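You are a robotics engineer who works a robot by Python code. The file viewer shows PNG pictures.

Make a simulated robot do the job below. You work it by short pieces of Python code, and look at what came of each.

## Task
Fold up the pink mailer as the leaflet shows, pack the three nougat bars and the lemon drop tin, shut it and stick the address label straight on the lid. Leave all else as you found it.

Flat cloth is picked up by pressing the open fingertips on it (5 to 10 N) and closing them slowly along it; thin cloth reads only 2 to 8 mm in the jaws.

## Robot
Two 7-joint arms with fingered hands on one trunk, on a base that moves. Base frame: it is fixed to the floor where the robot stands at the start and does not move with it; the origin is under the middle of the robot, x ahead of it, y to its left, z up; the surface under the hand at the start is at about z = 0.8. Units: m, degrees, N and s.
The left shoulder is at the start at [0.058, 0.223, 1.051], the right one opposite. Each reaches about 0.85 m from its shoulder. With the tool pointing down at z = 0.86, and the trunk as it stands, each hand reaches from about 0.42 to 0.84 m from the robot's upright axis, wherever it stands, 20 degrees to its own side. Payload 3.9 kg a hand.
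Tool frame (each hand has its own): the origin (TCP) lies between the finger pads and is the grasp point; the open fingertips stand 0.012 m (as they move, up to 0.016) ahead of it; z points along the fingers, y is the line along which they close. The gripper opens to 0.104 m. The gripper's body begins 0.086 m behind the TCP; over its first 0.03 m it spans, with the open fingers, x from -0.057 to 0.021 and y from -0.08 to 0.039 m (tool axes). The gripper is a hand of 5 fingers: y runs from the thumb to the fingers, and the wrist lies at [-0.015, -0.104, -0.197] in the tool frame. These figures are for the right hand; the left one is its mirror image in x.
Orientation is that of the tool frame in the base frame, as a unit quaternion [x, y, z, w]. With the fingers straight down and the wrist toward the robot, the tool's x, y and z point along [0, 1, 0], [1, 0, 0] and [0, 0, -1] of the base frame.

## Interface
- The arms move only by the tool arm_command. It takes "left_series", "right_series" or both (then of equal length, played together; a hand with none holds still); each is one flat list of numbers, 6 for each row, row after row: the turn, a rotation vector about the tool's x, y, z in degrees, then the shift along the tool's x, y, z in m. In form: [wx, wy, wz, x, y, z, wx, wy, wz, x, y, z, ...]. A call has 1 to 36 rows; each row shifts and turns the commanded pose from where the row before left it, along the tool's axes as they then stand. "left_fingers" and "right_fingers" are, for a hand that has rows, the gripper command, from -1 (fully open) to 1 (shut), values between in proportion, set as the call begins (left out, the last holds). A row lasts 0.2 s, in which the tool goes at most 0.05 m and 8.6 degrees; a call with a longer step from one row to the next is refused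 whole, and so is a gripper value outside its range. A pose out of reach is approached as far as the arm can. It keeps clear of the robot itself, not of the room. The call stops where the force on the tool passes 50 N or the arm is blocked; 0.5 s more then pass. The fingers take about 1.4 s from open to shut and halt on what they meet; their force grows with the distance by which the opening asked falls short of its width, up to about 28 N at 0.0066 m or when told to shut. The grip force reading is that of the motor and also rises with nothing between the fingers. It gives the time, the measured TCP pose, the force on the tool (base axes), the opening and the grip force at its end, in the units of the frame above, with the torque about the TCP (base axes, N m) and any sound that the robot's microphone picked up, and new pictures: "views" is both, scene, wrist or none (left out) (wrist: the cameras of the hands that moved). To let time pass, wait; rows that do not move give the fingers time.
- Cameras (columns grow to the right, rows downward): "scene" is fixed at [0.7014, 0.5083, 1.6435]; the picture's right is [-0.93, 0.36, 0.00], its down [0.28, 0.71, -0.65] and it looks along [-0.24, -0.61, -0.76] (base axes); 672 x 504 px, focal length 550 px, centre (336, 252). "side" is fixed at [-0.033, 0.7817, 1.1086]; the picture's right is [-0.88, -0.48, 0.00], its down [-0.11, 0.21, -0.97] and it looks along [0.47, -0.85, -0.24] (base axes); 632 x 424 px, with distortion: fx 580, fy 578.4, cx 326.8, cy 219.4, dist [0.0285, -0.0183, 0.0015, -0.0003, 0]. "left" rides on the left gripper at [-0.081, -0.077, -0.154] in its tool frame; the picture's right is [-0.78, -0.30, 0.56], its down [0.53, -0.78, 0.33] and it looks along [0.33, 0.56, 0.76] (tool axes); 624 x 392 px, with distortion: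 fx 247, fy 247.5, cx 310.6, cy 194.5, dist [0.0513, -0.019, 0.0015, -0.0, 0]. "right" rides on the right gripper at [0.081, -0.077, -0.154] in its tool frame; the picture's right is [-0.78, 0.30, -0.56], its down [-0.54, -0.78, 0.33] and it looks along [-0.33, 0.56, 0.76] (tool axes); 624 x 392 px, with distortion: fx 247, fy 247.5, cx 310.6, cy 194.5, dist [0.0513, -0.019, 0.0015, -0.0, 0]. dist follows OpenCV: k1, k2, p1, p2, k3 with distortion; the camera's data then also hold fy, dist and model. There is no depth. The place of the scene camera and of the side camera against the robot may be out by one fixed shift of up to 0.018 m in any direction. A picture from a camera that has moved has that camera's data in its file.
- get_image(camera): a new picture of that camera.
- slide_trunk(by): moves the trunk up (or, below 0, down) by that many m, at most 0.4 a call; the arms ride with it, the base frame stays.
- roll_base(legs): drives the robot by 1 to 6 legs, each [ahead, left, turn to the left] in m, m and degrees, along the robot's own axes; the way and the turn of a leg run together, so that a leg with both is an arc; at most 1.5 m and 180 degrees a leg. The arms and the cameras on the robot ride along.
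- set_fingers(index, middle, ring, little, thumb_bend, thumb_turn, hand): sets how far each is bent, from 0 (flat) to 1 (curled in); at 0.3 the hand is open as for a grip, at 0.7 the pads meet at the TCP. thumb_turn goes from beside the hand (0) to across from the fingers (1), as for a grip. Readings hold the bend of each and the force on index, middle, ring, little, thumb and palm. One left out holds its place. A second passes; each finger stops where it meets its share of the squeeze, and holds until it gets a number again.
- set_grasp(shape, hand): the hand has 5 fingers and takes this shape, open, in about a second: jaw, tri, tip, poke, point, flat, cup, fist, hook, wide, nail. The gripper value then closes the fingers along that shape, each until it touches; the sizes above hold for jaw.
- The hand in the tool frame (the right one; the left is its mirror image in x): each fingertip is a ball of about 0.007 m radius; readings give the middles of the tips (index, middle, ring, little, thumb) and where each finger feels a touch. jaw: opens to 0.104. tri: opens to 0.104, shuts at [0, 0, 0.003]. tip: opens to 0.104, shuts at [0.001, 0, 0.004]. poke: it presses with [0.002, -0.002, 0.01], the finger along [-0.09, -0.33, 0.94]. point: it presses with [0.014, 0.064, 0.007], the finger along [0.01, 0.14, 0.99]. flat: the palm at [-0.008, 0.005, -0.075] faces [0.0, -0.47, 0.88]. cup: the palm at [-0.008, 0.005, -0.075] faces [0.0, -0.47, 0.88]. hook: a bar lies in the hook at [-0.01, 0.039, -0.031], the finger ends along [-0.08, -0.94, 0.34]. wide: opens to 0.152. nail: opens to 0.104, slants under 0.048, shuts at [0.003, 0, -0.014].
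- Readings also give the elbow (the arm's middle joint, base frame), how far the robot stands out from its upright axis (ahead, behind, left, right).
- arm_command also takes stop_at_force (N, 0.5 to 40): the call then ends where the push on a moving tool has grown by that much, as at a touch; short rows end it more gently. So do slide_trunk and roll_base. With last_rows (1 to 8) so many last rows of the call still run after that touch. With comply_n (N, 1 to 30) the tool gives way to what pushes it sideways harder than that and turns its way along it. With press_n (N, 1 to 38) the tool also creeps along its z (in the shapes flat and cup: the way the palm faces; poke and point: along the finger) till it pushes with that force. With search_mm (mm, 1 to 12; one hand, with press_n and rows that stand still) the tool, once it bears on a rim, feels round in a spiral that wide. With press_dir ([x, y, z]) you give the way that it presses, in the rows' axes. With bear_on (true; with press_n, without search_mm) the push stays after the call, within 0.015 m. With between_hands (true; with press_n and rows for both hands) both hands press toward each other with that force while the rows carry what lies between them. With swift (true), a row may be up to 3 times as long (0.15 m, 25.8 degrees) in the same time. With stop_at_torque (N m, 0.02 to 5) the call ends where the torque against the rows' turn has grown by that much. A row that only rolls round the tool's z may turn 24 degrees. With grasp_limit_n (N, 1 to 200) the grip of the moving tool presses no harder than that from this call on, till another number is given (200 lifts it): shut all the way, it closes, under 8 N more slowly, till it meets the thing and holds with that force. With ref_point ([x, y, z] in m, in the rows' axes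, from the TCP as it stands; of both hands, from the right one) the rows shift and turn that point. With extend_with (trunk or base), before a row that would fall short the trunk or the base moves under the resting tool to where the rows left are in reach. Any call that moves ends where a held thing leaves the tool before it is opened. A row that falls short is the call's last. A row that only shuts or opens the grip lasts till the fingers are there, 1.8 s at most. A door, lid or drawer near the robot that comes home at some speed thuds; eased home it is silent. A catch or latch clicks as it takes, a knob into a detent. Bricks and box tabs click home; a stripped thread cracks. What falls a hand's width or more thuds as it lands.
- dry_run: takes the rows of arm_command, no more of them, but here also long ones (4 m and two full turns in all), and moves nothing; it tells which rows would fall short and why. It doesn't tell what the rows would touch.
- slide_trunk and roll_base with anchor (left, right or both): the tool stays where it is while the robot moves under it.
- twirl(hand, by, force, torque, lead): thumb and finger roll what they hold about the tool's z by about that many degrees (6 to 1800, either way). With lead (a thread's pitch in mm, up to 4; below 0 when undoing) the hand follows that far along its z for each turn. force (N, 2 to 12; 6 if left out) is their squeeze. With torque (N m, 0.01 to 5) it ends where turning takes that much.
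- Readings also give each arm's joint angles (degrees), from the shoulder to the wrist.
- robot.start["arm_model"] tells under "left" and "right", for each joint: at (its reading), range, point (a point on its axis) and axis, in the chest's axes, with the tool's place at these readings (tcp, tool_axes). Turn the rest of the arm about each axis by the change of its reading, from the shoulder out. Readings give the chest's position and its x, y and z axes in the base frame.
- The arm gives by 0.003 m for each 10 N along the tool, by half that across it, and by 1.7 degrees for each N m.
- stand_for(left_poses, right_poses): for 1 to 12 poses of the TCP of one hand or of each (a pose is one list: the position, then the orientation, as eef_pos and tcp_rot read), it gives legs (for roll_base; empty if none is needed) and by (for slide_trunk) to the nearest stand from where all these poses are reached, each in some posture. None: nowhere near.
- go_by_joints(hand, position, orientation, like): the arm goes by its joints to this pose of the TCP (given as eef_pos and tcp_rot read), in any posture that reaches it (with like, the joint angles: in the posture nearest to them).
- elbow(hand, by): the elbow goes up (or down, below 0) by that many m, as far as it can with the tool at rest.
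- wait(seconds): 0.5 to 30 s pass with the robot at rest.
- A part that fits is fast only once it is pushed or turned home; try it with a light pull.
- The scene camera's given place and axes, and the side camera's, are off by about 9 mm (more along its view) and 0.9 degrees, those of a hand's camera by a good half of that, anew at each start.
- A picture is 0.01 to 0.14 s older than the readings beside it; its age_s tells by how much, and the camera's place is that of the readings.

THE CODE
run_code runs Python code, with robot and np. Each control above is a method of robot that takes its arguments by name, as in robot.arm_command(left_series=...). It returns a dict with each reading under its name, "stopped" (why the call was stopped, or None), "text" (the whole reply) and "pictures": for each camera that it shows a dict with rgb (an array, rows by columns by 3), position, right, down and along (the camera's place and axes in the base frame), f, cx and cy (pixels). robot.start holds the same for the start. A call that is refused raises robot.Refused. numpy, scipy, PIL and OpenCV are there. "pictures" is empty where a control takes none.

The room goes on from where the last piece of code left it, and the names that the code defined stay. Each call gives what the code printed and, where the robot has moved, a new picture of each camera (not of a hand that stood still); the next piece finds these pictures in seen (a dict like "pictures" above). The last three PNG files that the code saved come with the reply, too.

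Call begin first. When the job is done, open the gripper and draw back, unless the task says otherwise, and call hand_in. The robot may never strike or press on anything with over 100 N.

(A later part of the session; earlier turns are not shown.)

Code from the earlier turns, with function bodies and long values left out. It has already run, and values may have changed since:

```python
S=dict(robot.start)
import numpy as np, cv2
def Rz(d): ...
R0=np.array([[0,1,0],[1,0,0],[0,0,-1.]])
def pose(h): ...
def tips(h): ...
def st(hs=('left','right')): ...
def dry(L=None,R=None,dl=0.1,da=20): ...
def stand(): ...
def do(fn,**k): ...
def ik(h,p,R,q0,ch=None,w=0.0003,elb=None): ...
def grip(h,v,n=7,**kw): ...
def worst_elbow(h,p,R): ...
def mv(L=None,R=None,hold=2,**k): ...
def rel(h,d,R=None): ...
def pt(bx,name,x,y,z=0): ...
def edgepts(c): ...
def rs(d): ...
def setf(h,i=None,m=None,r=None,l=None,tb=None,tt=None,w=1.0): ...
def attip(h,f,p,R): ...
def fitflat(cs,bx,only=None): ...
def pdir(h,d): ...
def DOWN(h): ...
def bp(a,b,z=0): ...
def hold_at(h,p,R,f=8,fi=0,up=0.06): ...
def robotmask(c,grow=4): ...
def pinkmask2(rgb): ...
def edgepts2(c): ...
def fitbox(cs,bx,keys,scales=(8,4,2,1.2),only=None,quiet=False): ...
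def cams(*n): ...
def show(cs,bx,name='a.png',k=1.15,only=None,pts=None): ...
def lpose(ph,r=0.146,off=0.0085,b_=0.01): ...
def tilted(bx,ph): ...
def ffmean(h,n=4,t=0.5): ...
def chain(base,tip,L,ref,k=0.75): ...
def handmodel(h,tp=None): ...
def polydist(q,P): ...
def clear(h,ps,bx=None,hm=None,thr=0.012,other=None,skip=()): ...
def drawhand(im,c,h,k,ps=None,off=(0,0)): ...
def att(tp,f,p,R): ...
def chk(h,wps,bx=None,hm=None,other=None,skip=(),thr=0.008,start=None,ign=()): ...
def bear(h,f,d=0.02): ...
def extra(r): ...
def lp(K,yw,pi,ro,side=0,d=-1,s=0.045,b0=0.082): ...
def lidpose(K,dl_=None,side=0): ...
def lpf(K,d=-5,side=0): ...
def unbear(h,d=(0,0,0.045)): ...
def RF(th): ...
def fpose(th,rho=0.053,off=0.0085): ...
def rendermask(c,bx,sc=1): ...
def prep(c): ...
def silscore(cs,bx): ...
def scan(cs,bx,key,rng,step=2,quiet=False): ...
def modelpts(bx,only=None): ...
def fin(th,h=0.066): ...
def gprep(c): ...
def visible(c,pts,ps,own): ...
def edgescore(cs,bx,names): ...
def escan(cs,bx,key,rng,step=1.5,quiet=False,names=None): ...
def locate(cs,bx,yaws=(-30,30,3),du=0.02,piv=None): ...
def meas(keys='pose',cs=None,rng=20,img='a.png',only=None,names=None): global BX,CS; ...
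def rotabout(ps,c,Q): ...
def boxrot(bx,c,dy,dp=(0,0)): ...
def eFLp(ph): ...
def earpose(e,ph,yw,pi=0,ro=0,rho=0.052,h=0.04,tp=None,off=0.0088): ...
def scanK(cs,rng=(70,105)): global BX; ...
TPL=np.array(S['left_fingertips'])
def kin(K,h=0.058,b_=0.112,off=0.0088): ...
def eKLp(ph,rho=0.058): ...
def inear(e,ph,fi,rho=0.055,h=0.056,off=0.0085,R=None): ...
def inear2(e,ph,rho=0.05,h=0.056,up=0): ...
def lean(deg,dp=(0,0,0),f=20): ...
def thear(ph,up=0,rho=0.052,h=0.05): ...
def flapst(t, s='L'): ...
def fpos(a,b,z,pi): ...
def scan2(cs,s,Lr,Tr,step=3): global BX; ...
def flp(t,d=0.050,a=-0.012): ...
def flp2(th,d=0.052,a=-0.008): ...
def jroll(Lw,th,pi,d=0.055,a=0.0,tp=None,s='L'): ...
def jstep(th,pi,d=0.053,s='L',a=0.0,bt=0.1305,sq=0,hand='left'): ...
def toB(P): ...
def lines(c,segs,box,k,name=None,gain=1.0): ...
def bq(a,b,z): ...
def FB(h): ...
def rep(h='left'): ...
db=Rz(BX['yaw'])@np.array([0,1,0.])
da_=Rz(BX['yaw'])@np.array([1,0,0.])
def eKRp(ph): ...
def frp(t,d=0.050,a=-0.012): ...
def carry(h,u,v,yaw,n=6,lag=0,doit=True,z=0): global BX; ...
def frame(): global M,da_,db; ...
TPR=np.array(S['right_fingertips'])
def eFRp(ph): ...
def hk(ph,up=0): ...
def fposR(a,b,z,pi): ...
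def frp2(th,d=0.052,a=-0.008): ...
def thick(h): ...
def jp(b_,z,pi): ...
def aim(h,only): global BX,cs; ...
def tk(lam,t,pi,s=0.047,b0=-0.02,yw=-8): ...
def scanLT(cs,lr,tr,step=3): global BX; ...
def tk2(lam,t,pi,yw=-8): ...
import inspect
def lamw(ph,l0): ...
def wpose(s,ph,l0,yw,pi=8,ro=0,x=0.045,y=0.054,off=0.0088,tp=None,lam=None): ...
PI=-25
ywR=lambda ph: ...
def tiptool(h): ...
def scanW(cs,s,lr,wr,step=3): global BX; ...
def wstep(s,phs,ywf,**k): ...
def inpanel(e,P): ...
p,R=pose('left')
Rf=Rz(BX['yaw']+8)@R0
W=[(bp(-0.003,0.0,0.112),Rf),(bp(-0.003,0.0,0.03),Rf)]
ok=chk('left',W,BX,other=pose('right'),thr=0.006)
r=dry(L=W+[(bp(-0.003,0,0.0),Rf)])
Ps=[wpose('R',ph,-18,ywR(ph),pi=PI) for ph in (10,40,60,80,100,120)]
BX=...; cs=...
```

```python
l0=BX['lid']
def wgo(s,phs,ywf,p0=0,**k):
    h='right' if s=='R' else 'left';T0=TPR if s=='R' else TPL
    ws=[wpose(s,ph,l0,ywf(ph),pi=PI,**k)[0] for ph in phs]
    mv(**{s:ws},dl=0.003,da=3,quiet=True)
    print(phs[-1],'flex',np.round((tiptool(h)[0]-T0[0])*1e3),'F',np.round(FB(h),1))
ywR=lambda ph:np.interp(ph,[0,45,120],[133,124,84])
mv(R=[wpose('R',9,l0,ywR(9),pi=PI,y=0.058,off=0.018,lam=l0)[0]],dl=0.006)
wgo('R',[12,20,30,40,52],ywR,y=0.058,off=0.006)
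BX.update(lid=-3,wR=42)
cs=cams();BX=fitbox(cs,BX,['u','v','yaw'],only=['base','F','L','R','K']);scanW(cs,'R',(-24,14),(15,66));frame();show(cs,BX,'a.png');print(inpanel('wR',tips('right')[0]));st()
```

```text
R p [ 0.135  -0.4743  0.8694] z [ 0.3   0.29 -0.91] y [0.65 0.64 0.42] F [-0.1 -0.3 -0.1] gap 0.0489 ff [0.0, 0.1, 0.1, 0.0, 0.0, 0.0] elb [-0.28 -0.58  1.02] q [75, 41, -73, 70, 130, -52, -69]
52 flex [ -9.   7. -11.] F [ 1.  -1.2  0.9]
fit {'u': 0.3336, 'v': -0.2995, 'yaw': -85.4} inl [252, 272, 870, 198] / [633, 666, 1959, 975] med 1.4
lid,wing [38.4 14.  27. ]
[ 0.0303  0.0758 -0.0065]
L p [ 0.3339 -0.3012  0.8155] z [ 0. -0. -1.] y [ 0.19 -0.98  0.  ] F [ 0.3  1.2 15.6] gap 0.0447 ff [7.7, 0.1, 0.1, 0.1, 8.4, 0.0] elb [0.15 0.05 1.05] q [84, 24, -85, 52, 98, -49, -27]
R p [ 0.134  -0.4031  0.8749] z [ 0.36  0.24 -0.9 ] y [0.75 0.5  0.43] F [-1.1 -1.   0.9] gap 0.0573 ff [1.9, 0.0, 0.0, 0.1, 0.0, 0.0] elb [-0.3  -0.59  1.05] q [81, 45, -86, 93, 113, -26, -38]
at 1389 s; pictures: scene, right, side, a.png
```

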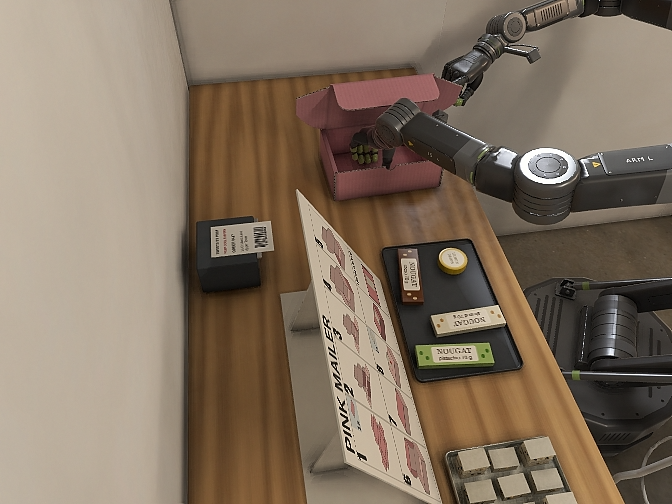

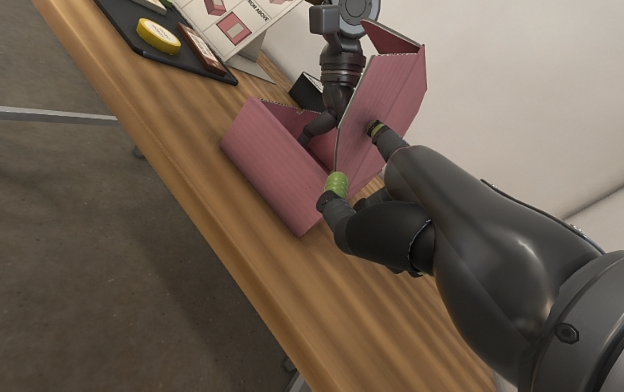

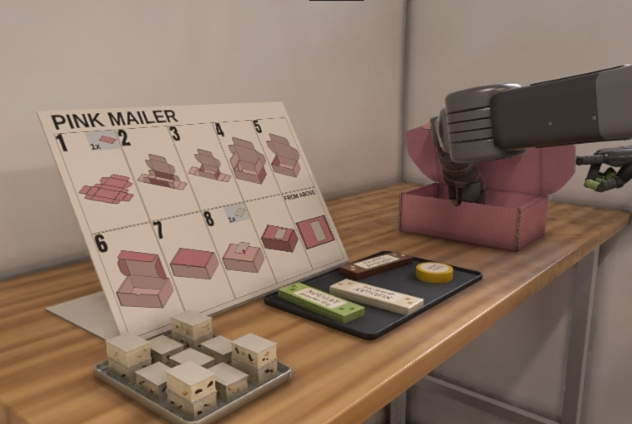

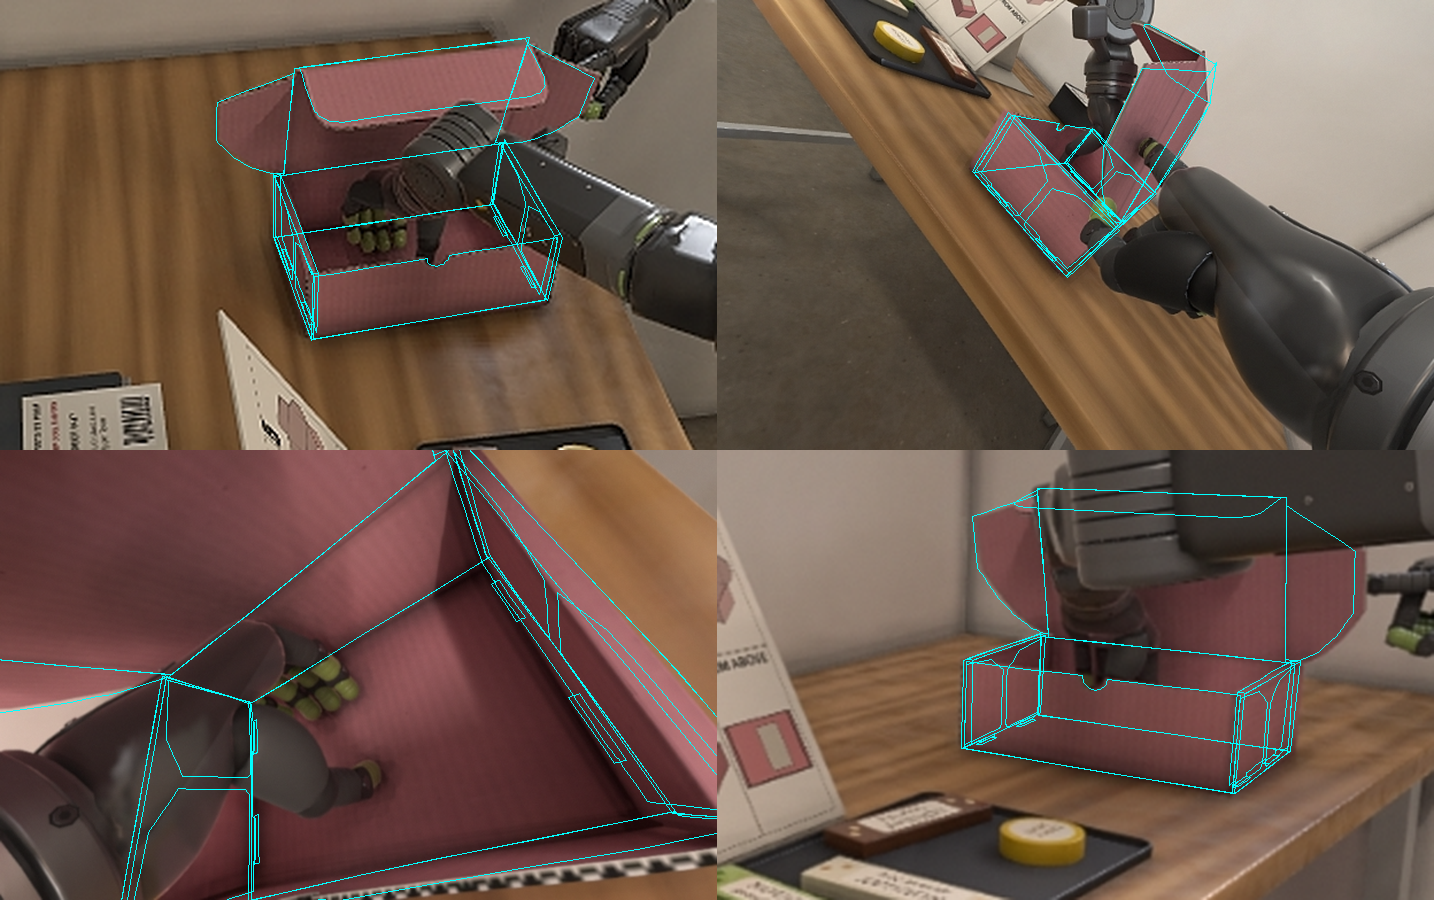

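```python
p,R=pose('right')
W=[(p+0.025*da_-0.006*db,R),(p+0.06*da_-0.02*db,R),(p+0.085*da_-0.09*db,R)]
print(worst_elbow('right',*W[-1]))
mv(R=W[:2],dl=0.004,quiet=True);mv(R=W[2:],dl=0.012)
BX.update(lid=-8,wR=12,yaw=-86.7,u=0.3328,v=-0.3012)
cs=cams();scanW(cs,'R',(-24,14),(-3,36));BX=fitbox(cs,BX,['u','v','yaw','lid','tuck','wR']);frame();show(cs,BX,'a.png');st()
def wpin(s,lam,ph,lag=0,be=25,x=0.045,y=0.10,tw=11,lamR=None):
    e='w'+s;sg=1 if s=='R' else -1
    b_=dict(BX,**{e:ph,'lid':lam});b2=dict(BX,**{e:ph-lag,'lid':lam if lamR is None else lamR})
    o=pt(b2,e,0,0,0);xw=pt(b2,e,1,0,0)-o;yw=pt(b2,e,0,sg,0)-o;n=pt(b2,e,0,0,1)-o
    z=-xw*np.cos(np.radians(be))-yw*np.sin(np.radians(be));yy=-n
    R=np.c_[np.cross(yy,z),yy,z]@Rz(-sg*tw)
    return (pt(b_,e,x,sg*y,0)-R@np.array([0,0,0.003]),R),b_
TJR=np.array([[0.006,0.025,0.004],[-0.011,0.025,0.004],[-0.027,0.026,0],[-0.042,0.026,-0.014],[0,-0.026,0.003]])
hmJ=handmodel('right',TJR)
for be in (10,30,45):
    Ps=[wpin('R',-12,12,-15,be),wpin('R',-15,40,0,be),wpin('R',-20,72,15,be)]
    print('be',be)
    chk('right',[x[0] for x in Ps],[x[1] for x in Ps],hm=hmJ,other=pose('left'),start=Ps[0][0],skip=('wR',),thr=0.015)
    print([(np.round(ik('right',*x[0],S['right_joint angles'])[0]).tolist(),worst_elbow('right',*x[0])) for x in Ps])
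```

```text
(np.float64(-0.604), np.float64(0.457))
R p [ 0.0512 -0.497   0.8744] z [ 0.36  0.24 -0.9 ] y [0.76 0.49 0.43] F [-0.5 -0.8  0.4] gap 0.0491 ff [0.1, 0.0, 0.1, 0.1, 0.0, 0.0] elb [-0.39 -0.6   1.04] q [72, 61, -75, 95, 128, -37, -59]
  err right [ 0.0002 -0.002  -0.0005] 0.2
lid,wing [45.1  4.  12. ]
fit {'u': 0.3342, 'v': -0.3013, 'yaw': -86.6, 'lid': 5.2, 'tuck': 82.2, 'wR': 11.2} inl [365, 367, 1183, 293] / [561, 445, 2004, 1006] med 0.71
L p [ 0.3338 -0.3017  0.8155] z [ 0.01 -0.   -1.  ] y [ 0.19 -0.98  0.  ] F [ 0.3  1.3 14.8] gap 0.0446 ff [9.0, 0.0, 0.0, 0.0, 6.5, 0.0] elb [0.16 0.05 1.05] q [84, 24, -85, 52, 98, -49, -27]
R p [ 0.0512 -0.497   0.8744] z [ 0.36  0.24 -0.9 ] y [0.76 0.49 0.43] F [-0.5 -0.8  0.4] gap 0.0491 ff [0.1, 0.0, 0.1, 0.1, 0.0, 0.0] elb [-0.39 -0.6   1.04] q [72, 61, -75, 95, 128, -37, -59]
be 10
 wp 2 ik 0.017 elb -0.345 [(6, 'cuff', 'otherhand'), (13, 'palm', 'otherhand')]
chk right see above
[([35.0, -14.0, -38.0, 99.0, 118.0, 85.0, -51.0], (np.float64(-0.474), np.float64(0.441))), ([44.0, -20.0, -41.0, 84.0, 114.0, 100.0, -45.0], (np.float64(-0.422), np.float64(0.494))), ([57.0, -20.0, -45.0, 68.0, 126.0, 112.0, -34.0], (np.float64(-0.345), np.float64(0.577)))]
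be 30
 wp 2 ik 0.029 elb -0.361 []
chk right see above
[([46.0, -13.0, -37.0, 98.0, 137.0, 103.0, -67.0], (np.float64(-0.483), np.float64(0.443))), ([52.0, -20.0, -37.0, 85.0, 131.0, 112.0, -59.0], (np.float64(-0.435), np.float64(0.496))), ([60.0, -20.0, -37.0, 71.0, 137.0, 112.0, -47.0], (np.float64(-0.361), np.float64(0.578)))]
be 45
 wp 1 ik 0.016 elb -0.437 []
 wp 2 ik 0.057 elb -0.362 []
chk right see above
[([53.0, -17.0, -30.0, 93.0, 142.0, 112.0, -79.0], (np.float64(-0.482), np.float64(0.464))), ([55.0, -20.0, -30.0, 84.0, 138.0, 112.0, -70.0], (np.float64(-0.437), np.float64(0.514))), ([76.0, -20.0, -35.0, 50.0, 161.0, 112.0, -45.0], (np.float64(-0.362), np.float64(0.592)))]
at 1395 s; pictures: scene, right, side, a.png
```

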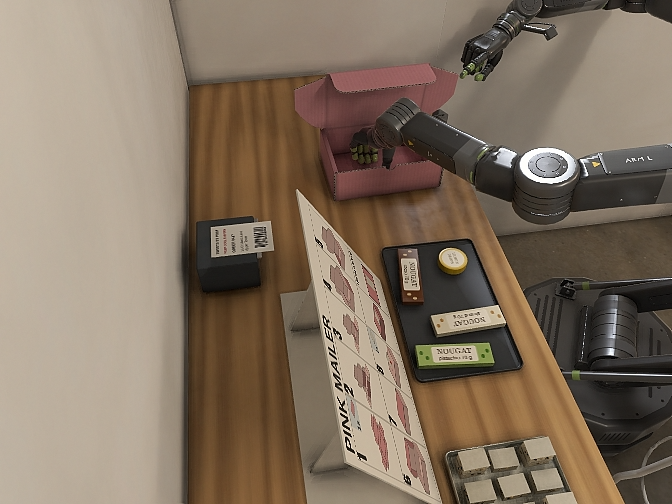

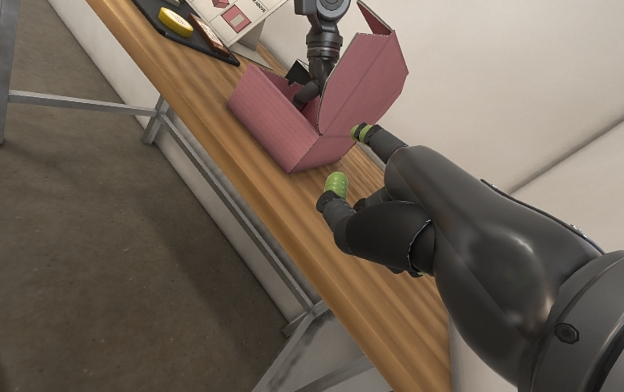

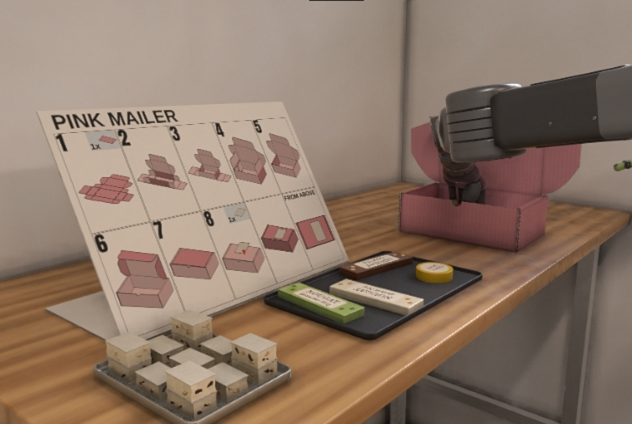

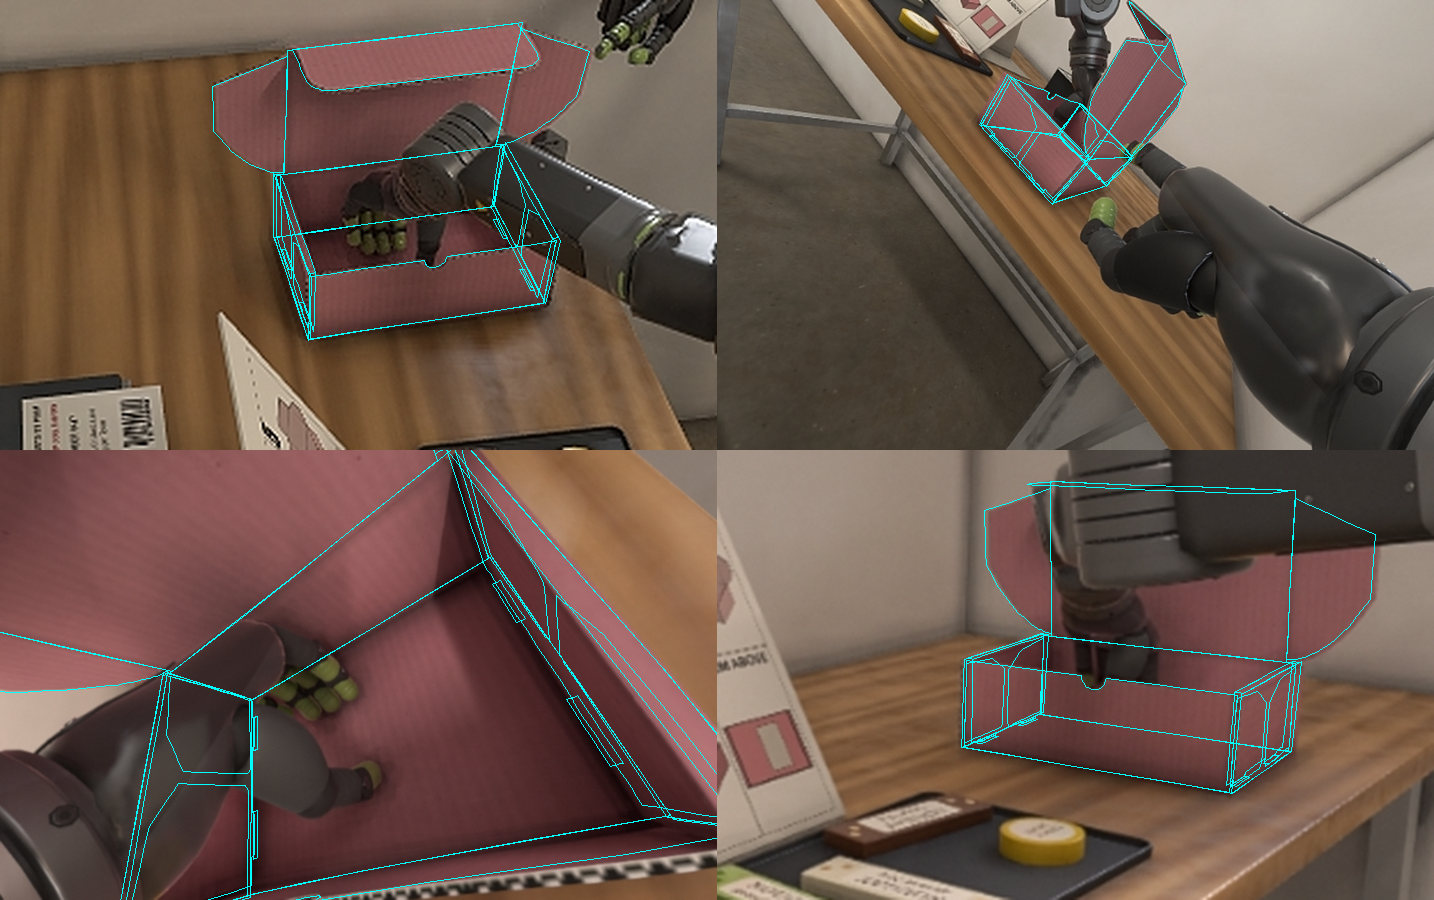

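```python
def wpin(s,lam,ph,lag=0,be=25,x=0.045,y=0.10,tw=11,lamR=None,out=False,h=None):
    e='w'+s;sg=1 if s=='R' else -1;h=h or ('right' if s=='R' else 'left')
    b_=dict(BX,**{e:ph,'lid':lam});b2=dict(BX,**{e:ph-lag,'lid':lam if lamR is None else lamR})
    o=pt(b2,e,0,0,0);xw=pt(b2,e,1,0,0)-o;yw=pt(b2,e,0,sg,0)-o;n=pt(b2,e,0,0,1)-o
    z=-xw*np.cos(np.radians(be))-yw*np.sin(np.radians(be));yy=n if out else -n
    R=np.c_[np.cross(yy,z),yy,z]@Rz(-tw if h=='right' else tw)
    return (pt(b_,e,x,sg*y,0)-R@np.array([0,0,0.003]),R),b_
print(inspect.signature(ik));print([j['range'] for j in robot.start['arm_model']['right']['joints']] if 'joints' in robot.start['arm_model']['right'] else robot.start['arm_model']['right'].keys())
for out,be in ((0,0),(0,15),(1,50),(1,70),(1,90),(1,105)):
    Ps=[wpin('R',5,11,-12,be,out=out,y=0.105),wpin('R',-5,40,0,be,out=out,y=0.105),wpin('R',-15,72,15,be,out=out,y=0.105)]
    print('out,be',out,be)
    chk('right',[x[0] for x in Ps],[x[1] for x in Ps],hm=hmJ,other=pose('left'),start=Ps[0][0],skip=('wR',),thr=0.015)
    print([(np.round(ik('right',*x[0],S['right_joint angles'])[0]).astype(int).tolist(),worst_elbow('right',*x[0])[0]) for x in Ps])
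```

```text
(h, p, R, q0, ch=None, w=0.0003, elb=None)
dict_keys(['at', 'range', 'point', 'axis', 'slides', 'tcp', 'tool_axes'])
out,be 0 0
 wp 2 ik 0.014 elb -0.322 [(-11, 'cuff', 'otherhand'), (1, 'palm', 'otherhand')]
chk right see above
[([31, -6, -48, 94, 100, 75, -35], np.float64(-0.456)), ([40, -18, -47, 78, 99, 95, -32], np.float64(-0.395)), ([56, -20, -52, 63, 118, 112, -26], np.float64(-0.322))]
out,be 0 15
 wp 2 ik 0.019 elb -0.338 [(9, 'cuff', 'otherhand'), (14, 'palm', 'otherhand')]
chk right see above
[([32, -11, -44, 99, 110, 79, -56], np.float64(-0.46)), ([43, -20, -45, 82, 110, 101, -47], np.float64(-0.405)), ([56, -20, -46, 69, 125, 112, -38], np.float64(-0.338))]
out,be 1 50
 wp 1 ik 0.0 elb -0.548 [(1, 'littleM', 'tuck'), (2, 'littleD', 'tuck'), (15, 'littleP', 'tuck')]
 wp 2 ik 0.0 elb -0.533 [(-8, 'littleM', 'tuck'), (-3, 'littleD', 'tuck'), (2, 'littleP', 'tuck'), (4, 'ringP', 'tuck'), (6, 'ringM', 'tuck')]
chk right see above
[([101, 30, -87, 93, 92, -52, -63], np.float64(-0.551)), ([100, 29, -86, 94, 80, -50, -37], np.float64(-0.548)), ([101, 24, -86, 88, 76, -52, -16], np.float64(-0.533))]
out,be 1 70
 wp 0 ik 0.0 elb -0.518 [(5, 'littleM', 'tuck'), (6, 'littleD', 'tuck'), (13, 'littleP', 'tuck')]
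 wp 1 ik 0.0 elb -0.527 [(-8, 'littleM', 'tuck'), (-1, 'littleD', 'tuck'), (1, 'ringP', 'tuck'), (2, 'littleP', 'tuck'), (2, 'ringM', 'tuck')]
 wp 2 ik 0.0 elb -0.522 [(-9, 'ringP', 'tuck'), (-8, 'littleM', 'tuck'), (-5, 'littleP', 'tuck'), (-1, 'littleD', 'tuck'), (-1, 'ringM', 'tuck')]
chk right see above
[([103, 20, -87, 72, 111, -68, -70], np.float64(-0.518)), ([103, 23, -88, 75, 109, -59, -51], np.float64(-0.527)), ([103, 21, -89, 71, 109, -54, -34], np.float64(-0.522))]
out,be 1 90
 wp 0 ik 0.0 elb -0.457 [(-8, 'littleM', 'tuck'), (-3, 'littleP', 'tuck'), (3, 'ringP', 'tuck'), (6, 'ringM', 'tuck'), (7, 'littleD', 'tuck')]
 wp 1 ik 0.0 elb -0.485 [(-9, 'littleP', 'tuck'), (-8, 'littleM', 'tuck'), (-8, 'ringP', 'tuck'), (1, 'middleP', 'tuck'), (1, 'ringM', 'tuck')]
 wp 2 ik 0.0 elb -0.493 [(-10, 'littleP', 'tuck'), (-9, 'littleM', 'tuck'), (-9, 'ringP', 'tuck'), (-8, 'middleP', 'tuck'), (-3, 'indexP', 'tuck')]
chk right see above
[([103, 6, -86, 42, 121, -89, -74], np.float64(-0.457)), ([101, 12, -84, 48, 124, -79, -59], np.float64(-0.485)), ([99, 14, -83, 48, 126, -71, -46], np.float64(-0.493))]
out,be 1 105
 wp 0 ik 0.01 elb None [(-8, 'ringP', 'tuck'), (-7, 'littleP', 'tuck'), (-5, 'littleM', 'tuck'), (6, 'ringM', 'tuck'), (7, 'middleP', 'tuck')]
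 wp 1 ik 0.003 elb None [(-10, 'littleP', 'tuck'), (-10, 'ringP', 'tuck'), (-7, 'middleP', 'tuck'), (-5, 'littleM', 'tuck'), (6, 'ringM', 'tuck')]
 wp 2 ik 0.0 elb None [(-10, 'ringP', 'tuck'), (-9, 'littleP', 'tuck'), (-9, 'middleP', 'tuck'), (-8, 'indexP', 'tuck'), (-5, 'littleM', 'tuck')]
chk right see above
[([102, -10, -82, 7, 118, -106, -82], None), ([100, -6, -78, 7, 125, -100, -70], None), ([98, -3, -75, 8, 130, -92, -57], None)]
at 1395 s; pictures: none, as the robot has not moved
```

```python
print(robot.start['arm_model']['right']['range'])
oth=(pose('left')[0]+0.04*db,pose('left')[1])
for be in (15,25,35):
  for y in (0.09,):
    Ps=[wpin('R',l,ph,lg,be,out=1,y=y,x=0.047) for l,ph,lg in ((5,11,-10),(-5,40,0),(-15,70,10),(-15,95,15),(-15,118,20))]
    print('be,y',be,y)
    chk('right',[x[0] for x in Ps],[x[1] for x in Ps],hm=hmJ,other=oth,start=Ps[0][0],skip=('wR',),thr=0.015)
    print([(np.round(ik('right',*x[0],S['right_joint angles'])[0]).astype(int).tolist(),worst_elbow('right',*x[0])[0]) for x in Ps])
```

```text
[[-66.0, 170.0], [-23.0, 147.0], [-147.0, 147.0], [2.0, 144.0], [-164.0, 164.0], [-115.0, 115.0], [-172.0, 172.0]]
be,y 15 0.09
 wp 4 ik 0.0 elb -0.377 [(12, 'palm', 'otherhand'), (13, 'littleP', 'tuck'), (14, 'littleM', 'tuck')]
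chk right see above
[([70, 37, -68, 112, 43, -38, -65], np.float64(-0.579)), ([67, 28, -66, 113, 19, -56, -35], np.float64(-0.558)), ([81, 19, -77, 104, 17, -72, -7], np.float64(-0.518)), ([98, 5, -94, 87, 29, -84, 13], np.float64(-0.451)), ([108, -12, -110, 62, 51, -84, 20], np.float64(-0.377))]
be,y 25 0.09
 wp 3 ik 0.0 elb -0.463 [(12, 'littleM', 'tuck'), (13, 'littleP', 'tuck')]
 wp 4 ik 0.0 elb -0.394 [(1, 'littleP', 'tuck'), (5, 'littleM', 'tuck'), (13, 'littleD', 'tuck'), (15, 'palm', 'tuck')]
chk right see above
[([81, 37, -76, 109, 56, -41, -62], np.float64(-0.575)), ([77, 29, -70, 110, 34, -56, -31], np.float64(-0.558)), ([86, 20, -77, 102, 31, -69, -6], np.float64(-0.524)), ([99, 7, -91, 86, 38, -79, 13], np.float64(-0.463)), ([109, -8, -106, 63, 56, -80, 21], np.float64(-0.394))]
be,y 35 0.09
 wp 2 ik 0.0 elb -0.529 [(10, 'littleM', 'tuck'), (12, 'littleP', 'tuck'), (13, 'littleD', 'tuck')]
 wp 3 ik 0.0 elb -0.474 [(2, 'littleP', 'tuck'), (3, 'littleM', 'tuck'), (12, 'littleD', 'tuck')]
 wp 4 ik 0.0 elb -0.411 [(-9, 'littleP', 'tuck'), (-2, 'littleM', 'tuck'), (5, 'palm', 'tuck'), (5, 'ringP', 'tuck'), (9, 'littleD', 'tuck')]
chk right see above
[([91, 35, -82, 104, 71, -43, -62], np.float64(-0.569)), ([85, 30, -76, 105, 50, -54, -30], np.float64(-0.556)), ([90, 22, -78, 98, 45, -63, -6], np.float64(-0.529)), ([101, 10, -89, 84, 48, -74, 13], np.float64(-0.474)), ([109, -4, -103, 64, 62, -76, 22], np.float64(-0.411))]
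at 1395 s; pictures: none, as the robot has not moved
```

```python
Rf=Rz(BX['yaw']+3)@R0
p,R=pose('left')
W=[(p+[0,0,0.03],R),(bp(-0.008,0.037,0.04),Rf)]
ok=chk('left',W,BX,other=pose('right'),thr=0.003,skip=('base',));r=dry(L=W+[(bp(-0.008,0.037,0.0),Rf)])
if 'fall short' not in r['text']:
    mv(L=[(p+[0,0,0.04],R)],dl=0.008,quiet=True);mv(L=W[1:],dl=0.006,quiet=True)
    bear('left',16,d=0.04)
    do('set_grasp',shape='jaw',hand='right');grip('right',0.1,n=4)
    cs=cams();BX=fitbox(cs,BX,['u','v','yaw','lid','tuck','wR']);frame()
    g=wpin('R',BX['lid'],BX['wR'],-5,15,out=1,y=0.09,x=0.047)[0]
    pre=(g[0]-0.06*g[1][:,2],g[1])
    ok=chk('right',[pre,g],BX,other=pose('left'),thr=0.008);r=dry(R=[pre,g])
    print(pre[0],pose('right')[0])
```

```text
chk left ok
every row is in reach
left fingertips at the last pose, as now bent (base frame): [[0.304, -0.38, 0.786], [0.322, -0.381, 0.786], [0.337, -0.383, 0.79], [0.353, -0.386, 0.802], [0.314, -0.321, 0.788]]
STOPPED stopped in row 20 (left hand): the force on the tool changed by as much as was asked; the commanded pose now lies on the row's line, as far along as the tool got
L p [ 0.3721 -0.29    0.816 ] z [-0. -0. -1.] y [ 0.12 -0.99  0.  ] F [-0.1  1.8 16.1] gap 0.0432 ff [6.5, 3.2, 0.1, 0.0, 7.0, 0.0] elb [0.15 0.01 1.04] q [83, 17, -77, 32, 103, -57, -48]
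  err left [-0.0007 -0.0012  0.0021] 0.4
fit {'u': 0.3349, 'v': -0.3009, 'yaw': -87.2, 'lid': 5.1, 'tuck': 81.5, 'wR': 9.3} inl [348, 356, 1254, 238] / [588, 397, 1920, 901] med 0.83
chk right ok
every row is in reach
right fingertips at the last pose, as now bent (base frame): [[0.12, -0.366, 0.954], [0.126, -0.362, 0.97], [0.127, -0.358, 0.985], [0.122, -0.348, 1.001], [0.101, -0.42, 0.978]]
[ 0.1212633  -0.35186587  0.98344577] [ 0.05153584 -0.49591244  0.8742    ]
at 1409 s; pictures: scene, left, side
```

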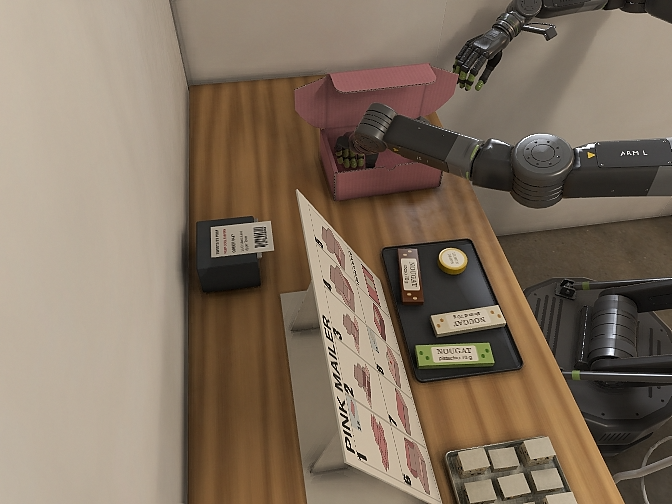

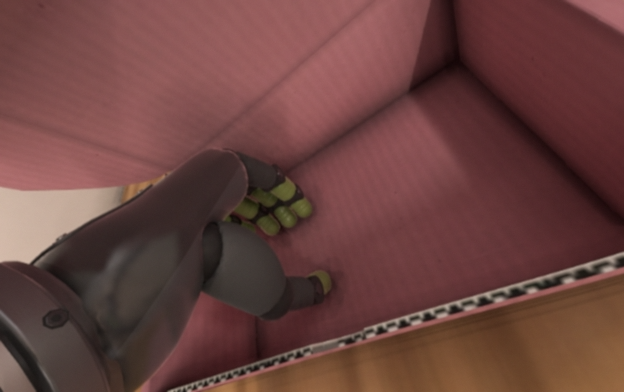

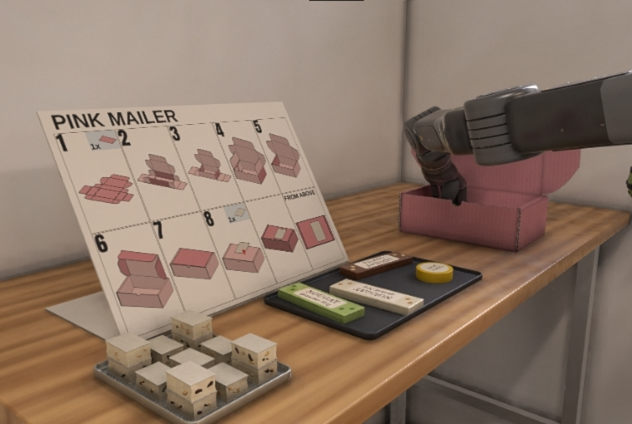

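```python
mv(R=[pre],dl=0.015,da=5)
cs=cams();BX=fitbox(cs,BX,['u','v','yaw','lid','tuck','wR']);frame()
g=wpin('R',BX['lid'],BX['wR'],-5,15,out=1,y=0.088,x=0.045)[0]
mv(R=[g],dl=0.006,stop_at_force=4)
cs=cams();show(cs,BX,'a.png');print([inpanel('wR',t).tolist() for t in tips('right')])
```

```text
R p [ 0.1206 -0.351   0.9832] z [ 0.95 -0.22 -0.23] y [ 0.15  0.94 -0.29] F [ 0.1 -0.1 -0.9] gap 0.0467 ff [0.0, 0.0, 0.2, 0.0, 0.0, 0.0] elb [-0.31 -0.59  1.06] q [83, 48, -82, 122, 47, -30, -58]
fit {'u': 0.3346, 'v': -0.3007, 'yaw': -87.1, 'lid': 5.1, 'tuck': 83.4, 'wR': 9.9} inl [370, 490, 1220, 237] / [557, 564, 1919, 942] med 0.93
R p [ 0.1808 -0.3649  0.9673] z [ 0.95 -0.23 -0.23] y [ 0.16  0.94 -0.3 ] F [-0.2 -0.7  0.3] gap 0.0467 ff [0.0, 0.1, 0.1, 0.0, 0.1, 0.0] elb [-0.27 -0.58  1.06] q [85, 41, -86, 109, 52, -24, -64]
[[0.0439, 0.076, 0.0293], [0.0385, 0.0921, 0.0319], [0.0386, 0.1087, 0.0356], [0.0459, 0.1255, 0.0409], [0.0458, 0.094, -0.0305]]
at 1418 s; pictures: scene, right, left, side, a.png
```

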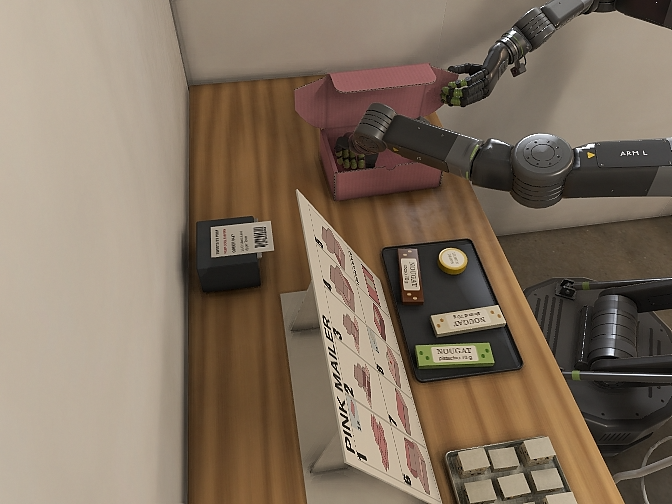

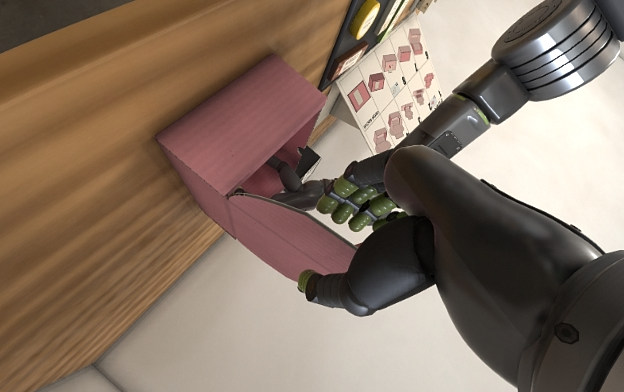

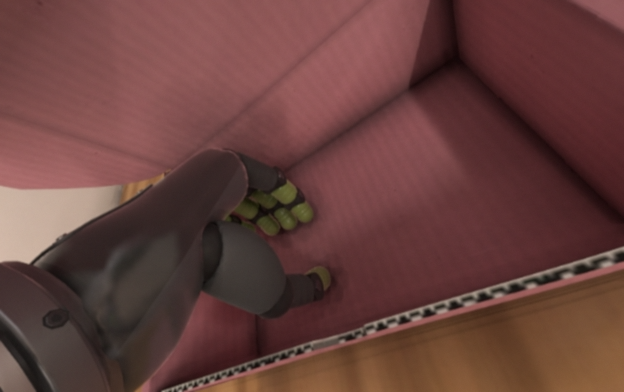

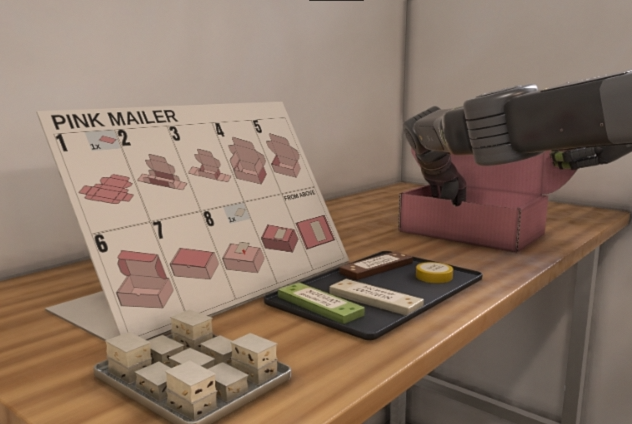

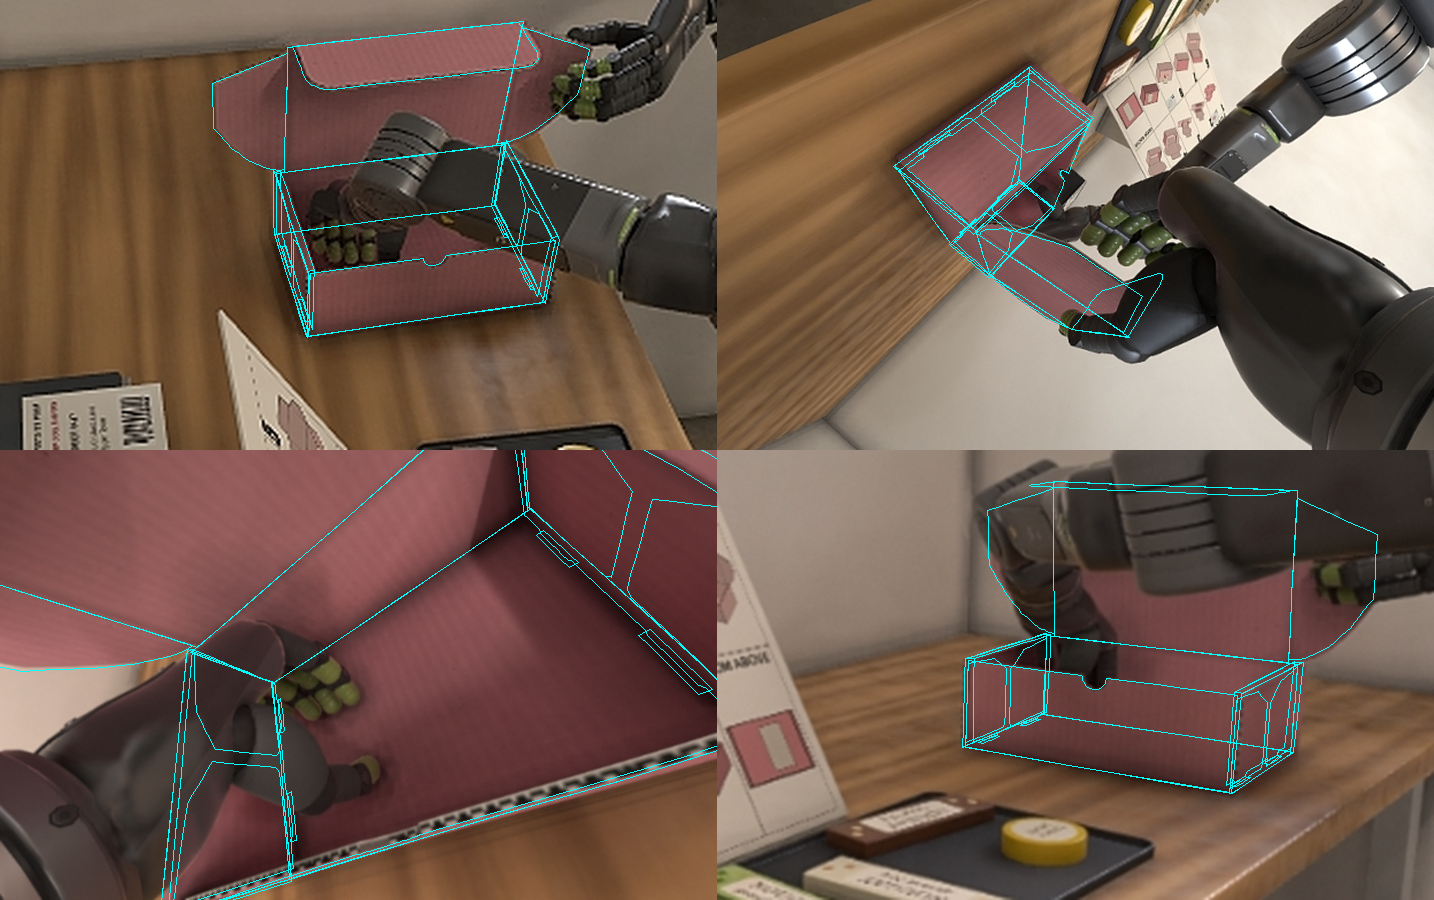

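```python
grip('right',1,n=7,grasp_limit_n=200);rep('right')
wp=lambda l,ph,lg:wpin('R',l,ph,lg,15,out=1,y=0.088,x=0.045)
W=[wp(*x) for x in ((2,22,-8),(-4,42,-5),(-10,65,0))]
ok=chk('right',[x[0] for x in W],[x[1] for x in W],other=pose('left'),skip=('wR',),thr=0.008)
if ok:
    mv(R=[x[0] for x in W],dl=0.004,da=3,stop_at_force=12)
    BX.update(lid=-10,wR=62)
    cs=cams();scanW(cs,'R',(-24,10),(36,84));BX=fitbox(cs,BX,['u','v','yaw','lid','wR']);frame();show(cs,BX,'a.png');print([inpanel('wR',t).tolist() for t in tips('right')]);st()
```

```text
gap 0.0 ff [13.9, 8.5, 2.8, 0.1, 24.7, 0.0] Fbox [0.2 3.  2.9] tipsB [[0.0528, -0.1531, 0.158], [0.0517, -0.1486, 0.1737], [0.0639, -0.1559, 0.1675]] touch [[0.0058, 0.0034, 0.0046], [-0.0109, 0.0, 0.0041], [-0.0271, -0.0044, -0.0004], None, [-0.001, -0.001, 0.0021]]
chk right ok
R p [ 0.2051 -0.3546  0.9731] z [ 0.44 -0.81 -0.39] y [ 0.85  0.52 -0.12] F [-1.8 -0.1 -4.6] gap 0.0 ff [12.3, 9.3, 3.4, 0.0, 26.9, 0.1] elb [-0.16 -0.47  0.98] q [71, 11, -68, 103, 5, -83, -17]
  err right [-0.0011 -0.0019 -0.0016] 0.3
lid,wing [ 43.3 -10.   66. ]
fit {'u': 0.3351, 'v': -0.3012, 'yaw': -86.8, 'lid': -8.0, 'wR': 65.0} inl [403, 751, 1138, 235] / [595, 819, 1806, 880] med 0.82
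[[0.0431, 0.0809, 0.001], [0.039, 0.0986, 0.0015], [0.0374, 0.1151, 0.0026], [0.0452, 0.1317, 0.0062], [0.0428, 0.0897, -0.0106]]
L p [ 0.3726 -0.2899  0.8151] z [-0. -0. -1.] y [ 0.12 -0.99  0.  ] F [-0.3  1.3 14.3] gap 0.0414 ff [6.4, 1.7, 0.0, 0.0, 7.5, 0.0] elb [0.15 0.02 1.05] q [83, 17, -77, 32, 103, -57, -48]
R p [ 0.2051 -0.3546  0.9731] z [ 0.44 -0.81 -0.39] y [ 0.85  0.52 -0.12] F [-1.8 -0.1 -4.6] gap 0.0 ff [12.3, 9.3, 3.4, 0.0, 26.9, 0.1] elb [-0.16 -0.47  0.98] q [71, 11, -68, 103, 5, -83, -17]
at 1426 s; pictures: scene, right, side, a.png
```

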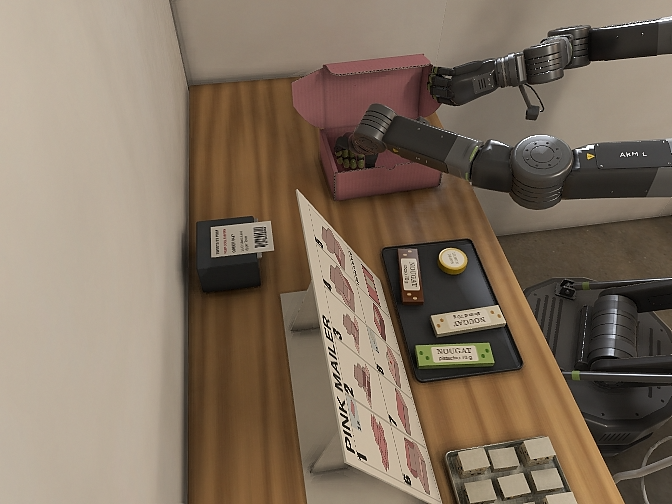

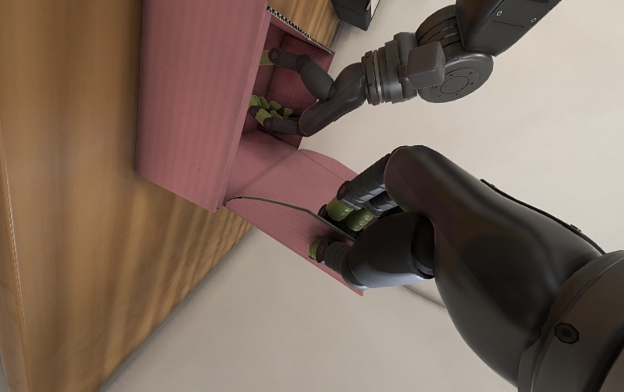

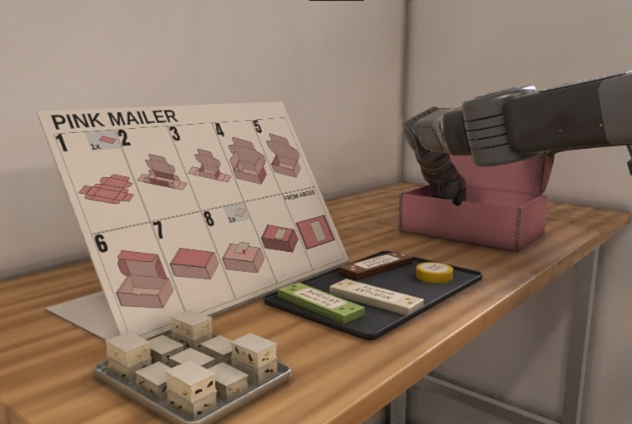

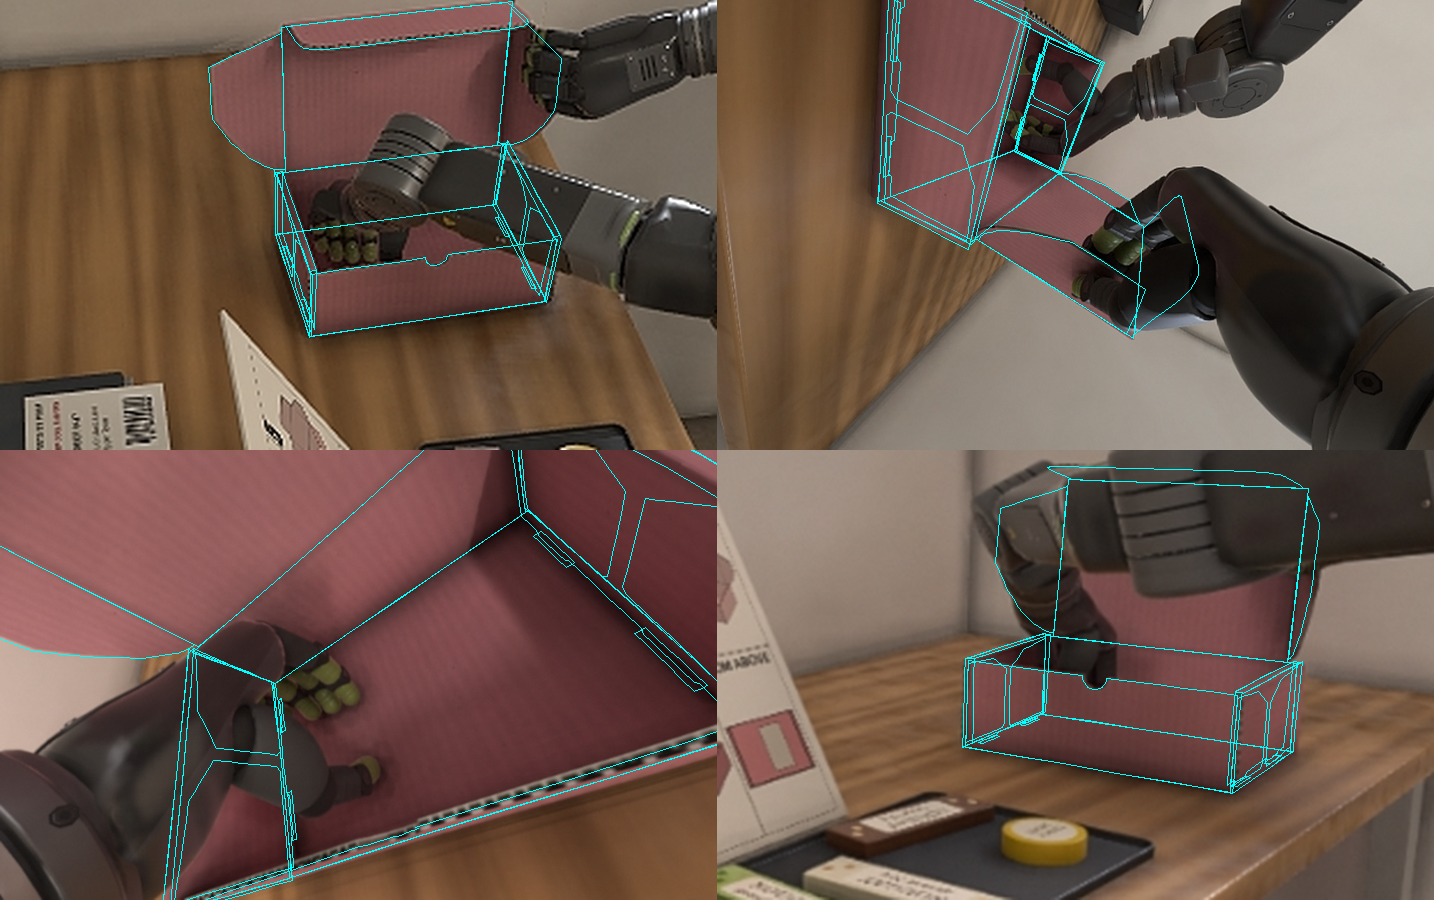

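```python
wp=lambda l,ph,lg:wpin('R',l,ph,lg,15,out=1,y=0.087,x=0.0445)
W=[wp(*x) for x in ((-16,85,6),(-22,102,12))]
ok=chk('right',[x[0] for x in W],[x[1] for x in W],other=pose('left'),skip=('wR',),thr=0.008)
W3=[wp(-26,120,20)]
chk('right',[x[0] for x in W3],[x[1] for x in W3],other=pose('left'),skip=('wR',),thr=0.03,start=W[-1][0])
dry(R=[x[0] for x in W+W3])
if ok:
    mv(R=[x[0] for x in W],dl=0.004,da=3,stop_at_force=12)
    BX.update(lid=-20,wR=100)
    cs=cams();scanW(cs,'R',(-30,-10),(84,114));BX=fitbox(cs,BX,['u','v','yaw','lid','wR']);frame();show(cs,BX,'a.png');print([inpanel('wR',t).tolist() for t in tips('right')]);st()
```

```text
chk right ok
 wp 0 ik 0.0 elb -0.395 [(10, 'littleP', 'tuck'), (13, 'littleM', 'tuck'), (16, 'littleD', 'tuck'), (24, 'palm', 'tuck'), (25, 'ringP', 'tuck')]
chk right see above
every row is in reach
right fingertips at the last pose, as now bent (base frame): [[0.183, -0.418, 0.971], [0.182, -0.429, 0.986], [0.182, -0.437, 1.0], [0.187, -0.438, 1.019], [0.172, -0.419, 0.98]]
R p [ 0.2373 -0.3684  0.9793] z [ 0.05 -0.81 -0.58] y [ 0.97  0.17 -0.16] F [-4.1 -0.9 -3.7] gap 0.0 ff [13.5, 8.7, 3.0, 0.0, 28.4, 0.0] elb [-0.1  -0.4   1.02] q [79, -4, -64, 76, 10, -95, -6]
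lid,wing [ 44. -18. 102.]
fit {'u': 0.335, 'v': -0.3043, 'yaw': -85.7, 'lid': -17.2, 'wR': 103.0} inl [451, 716, 1179, 242] / [642, 841, 1832, 901] med 0.96
[[0.0451, 0.0824, 0.0044], [0.0398, 0.0996, 0.0045], [0.0375, 0.1161, 0.0052], [0.0454, 0.1324, 0.0083], [0.0425, 0.0899, -0.0065]]
L p [ 0.3732 -0.2902  0.815 ] z [-0.   -0.01 -1.  ] y [ 0.12 -0.99  0.01] F [ 2.4 -0.6 16.1] gap 0.0416 ff [8.0, 0.6, 0.0, 0.1, 8.0, 0.0] elb [0.14 0.01 1.04] q [83, 17, -77, 32, 103, -57, -48]
R p [ 0.2373 -0.3684  0.9793] z [ 0.05 -0.81 -0.58] y [ 0.97  0.17 -0.16] F [-4.1 -0.9 -3.7] gap 0.0 ff [13.5, 8.7, 3.0, 0.0, 28.4, 0.0] elb [-0.1  -0.4   1.02] q [79, -4, -64, 76, 10, -95, -6]
at 1428 s; pictures: scene, right, side, a.png
```

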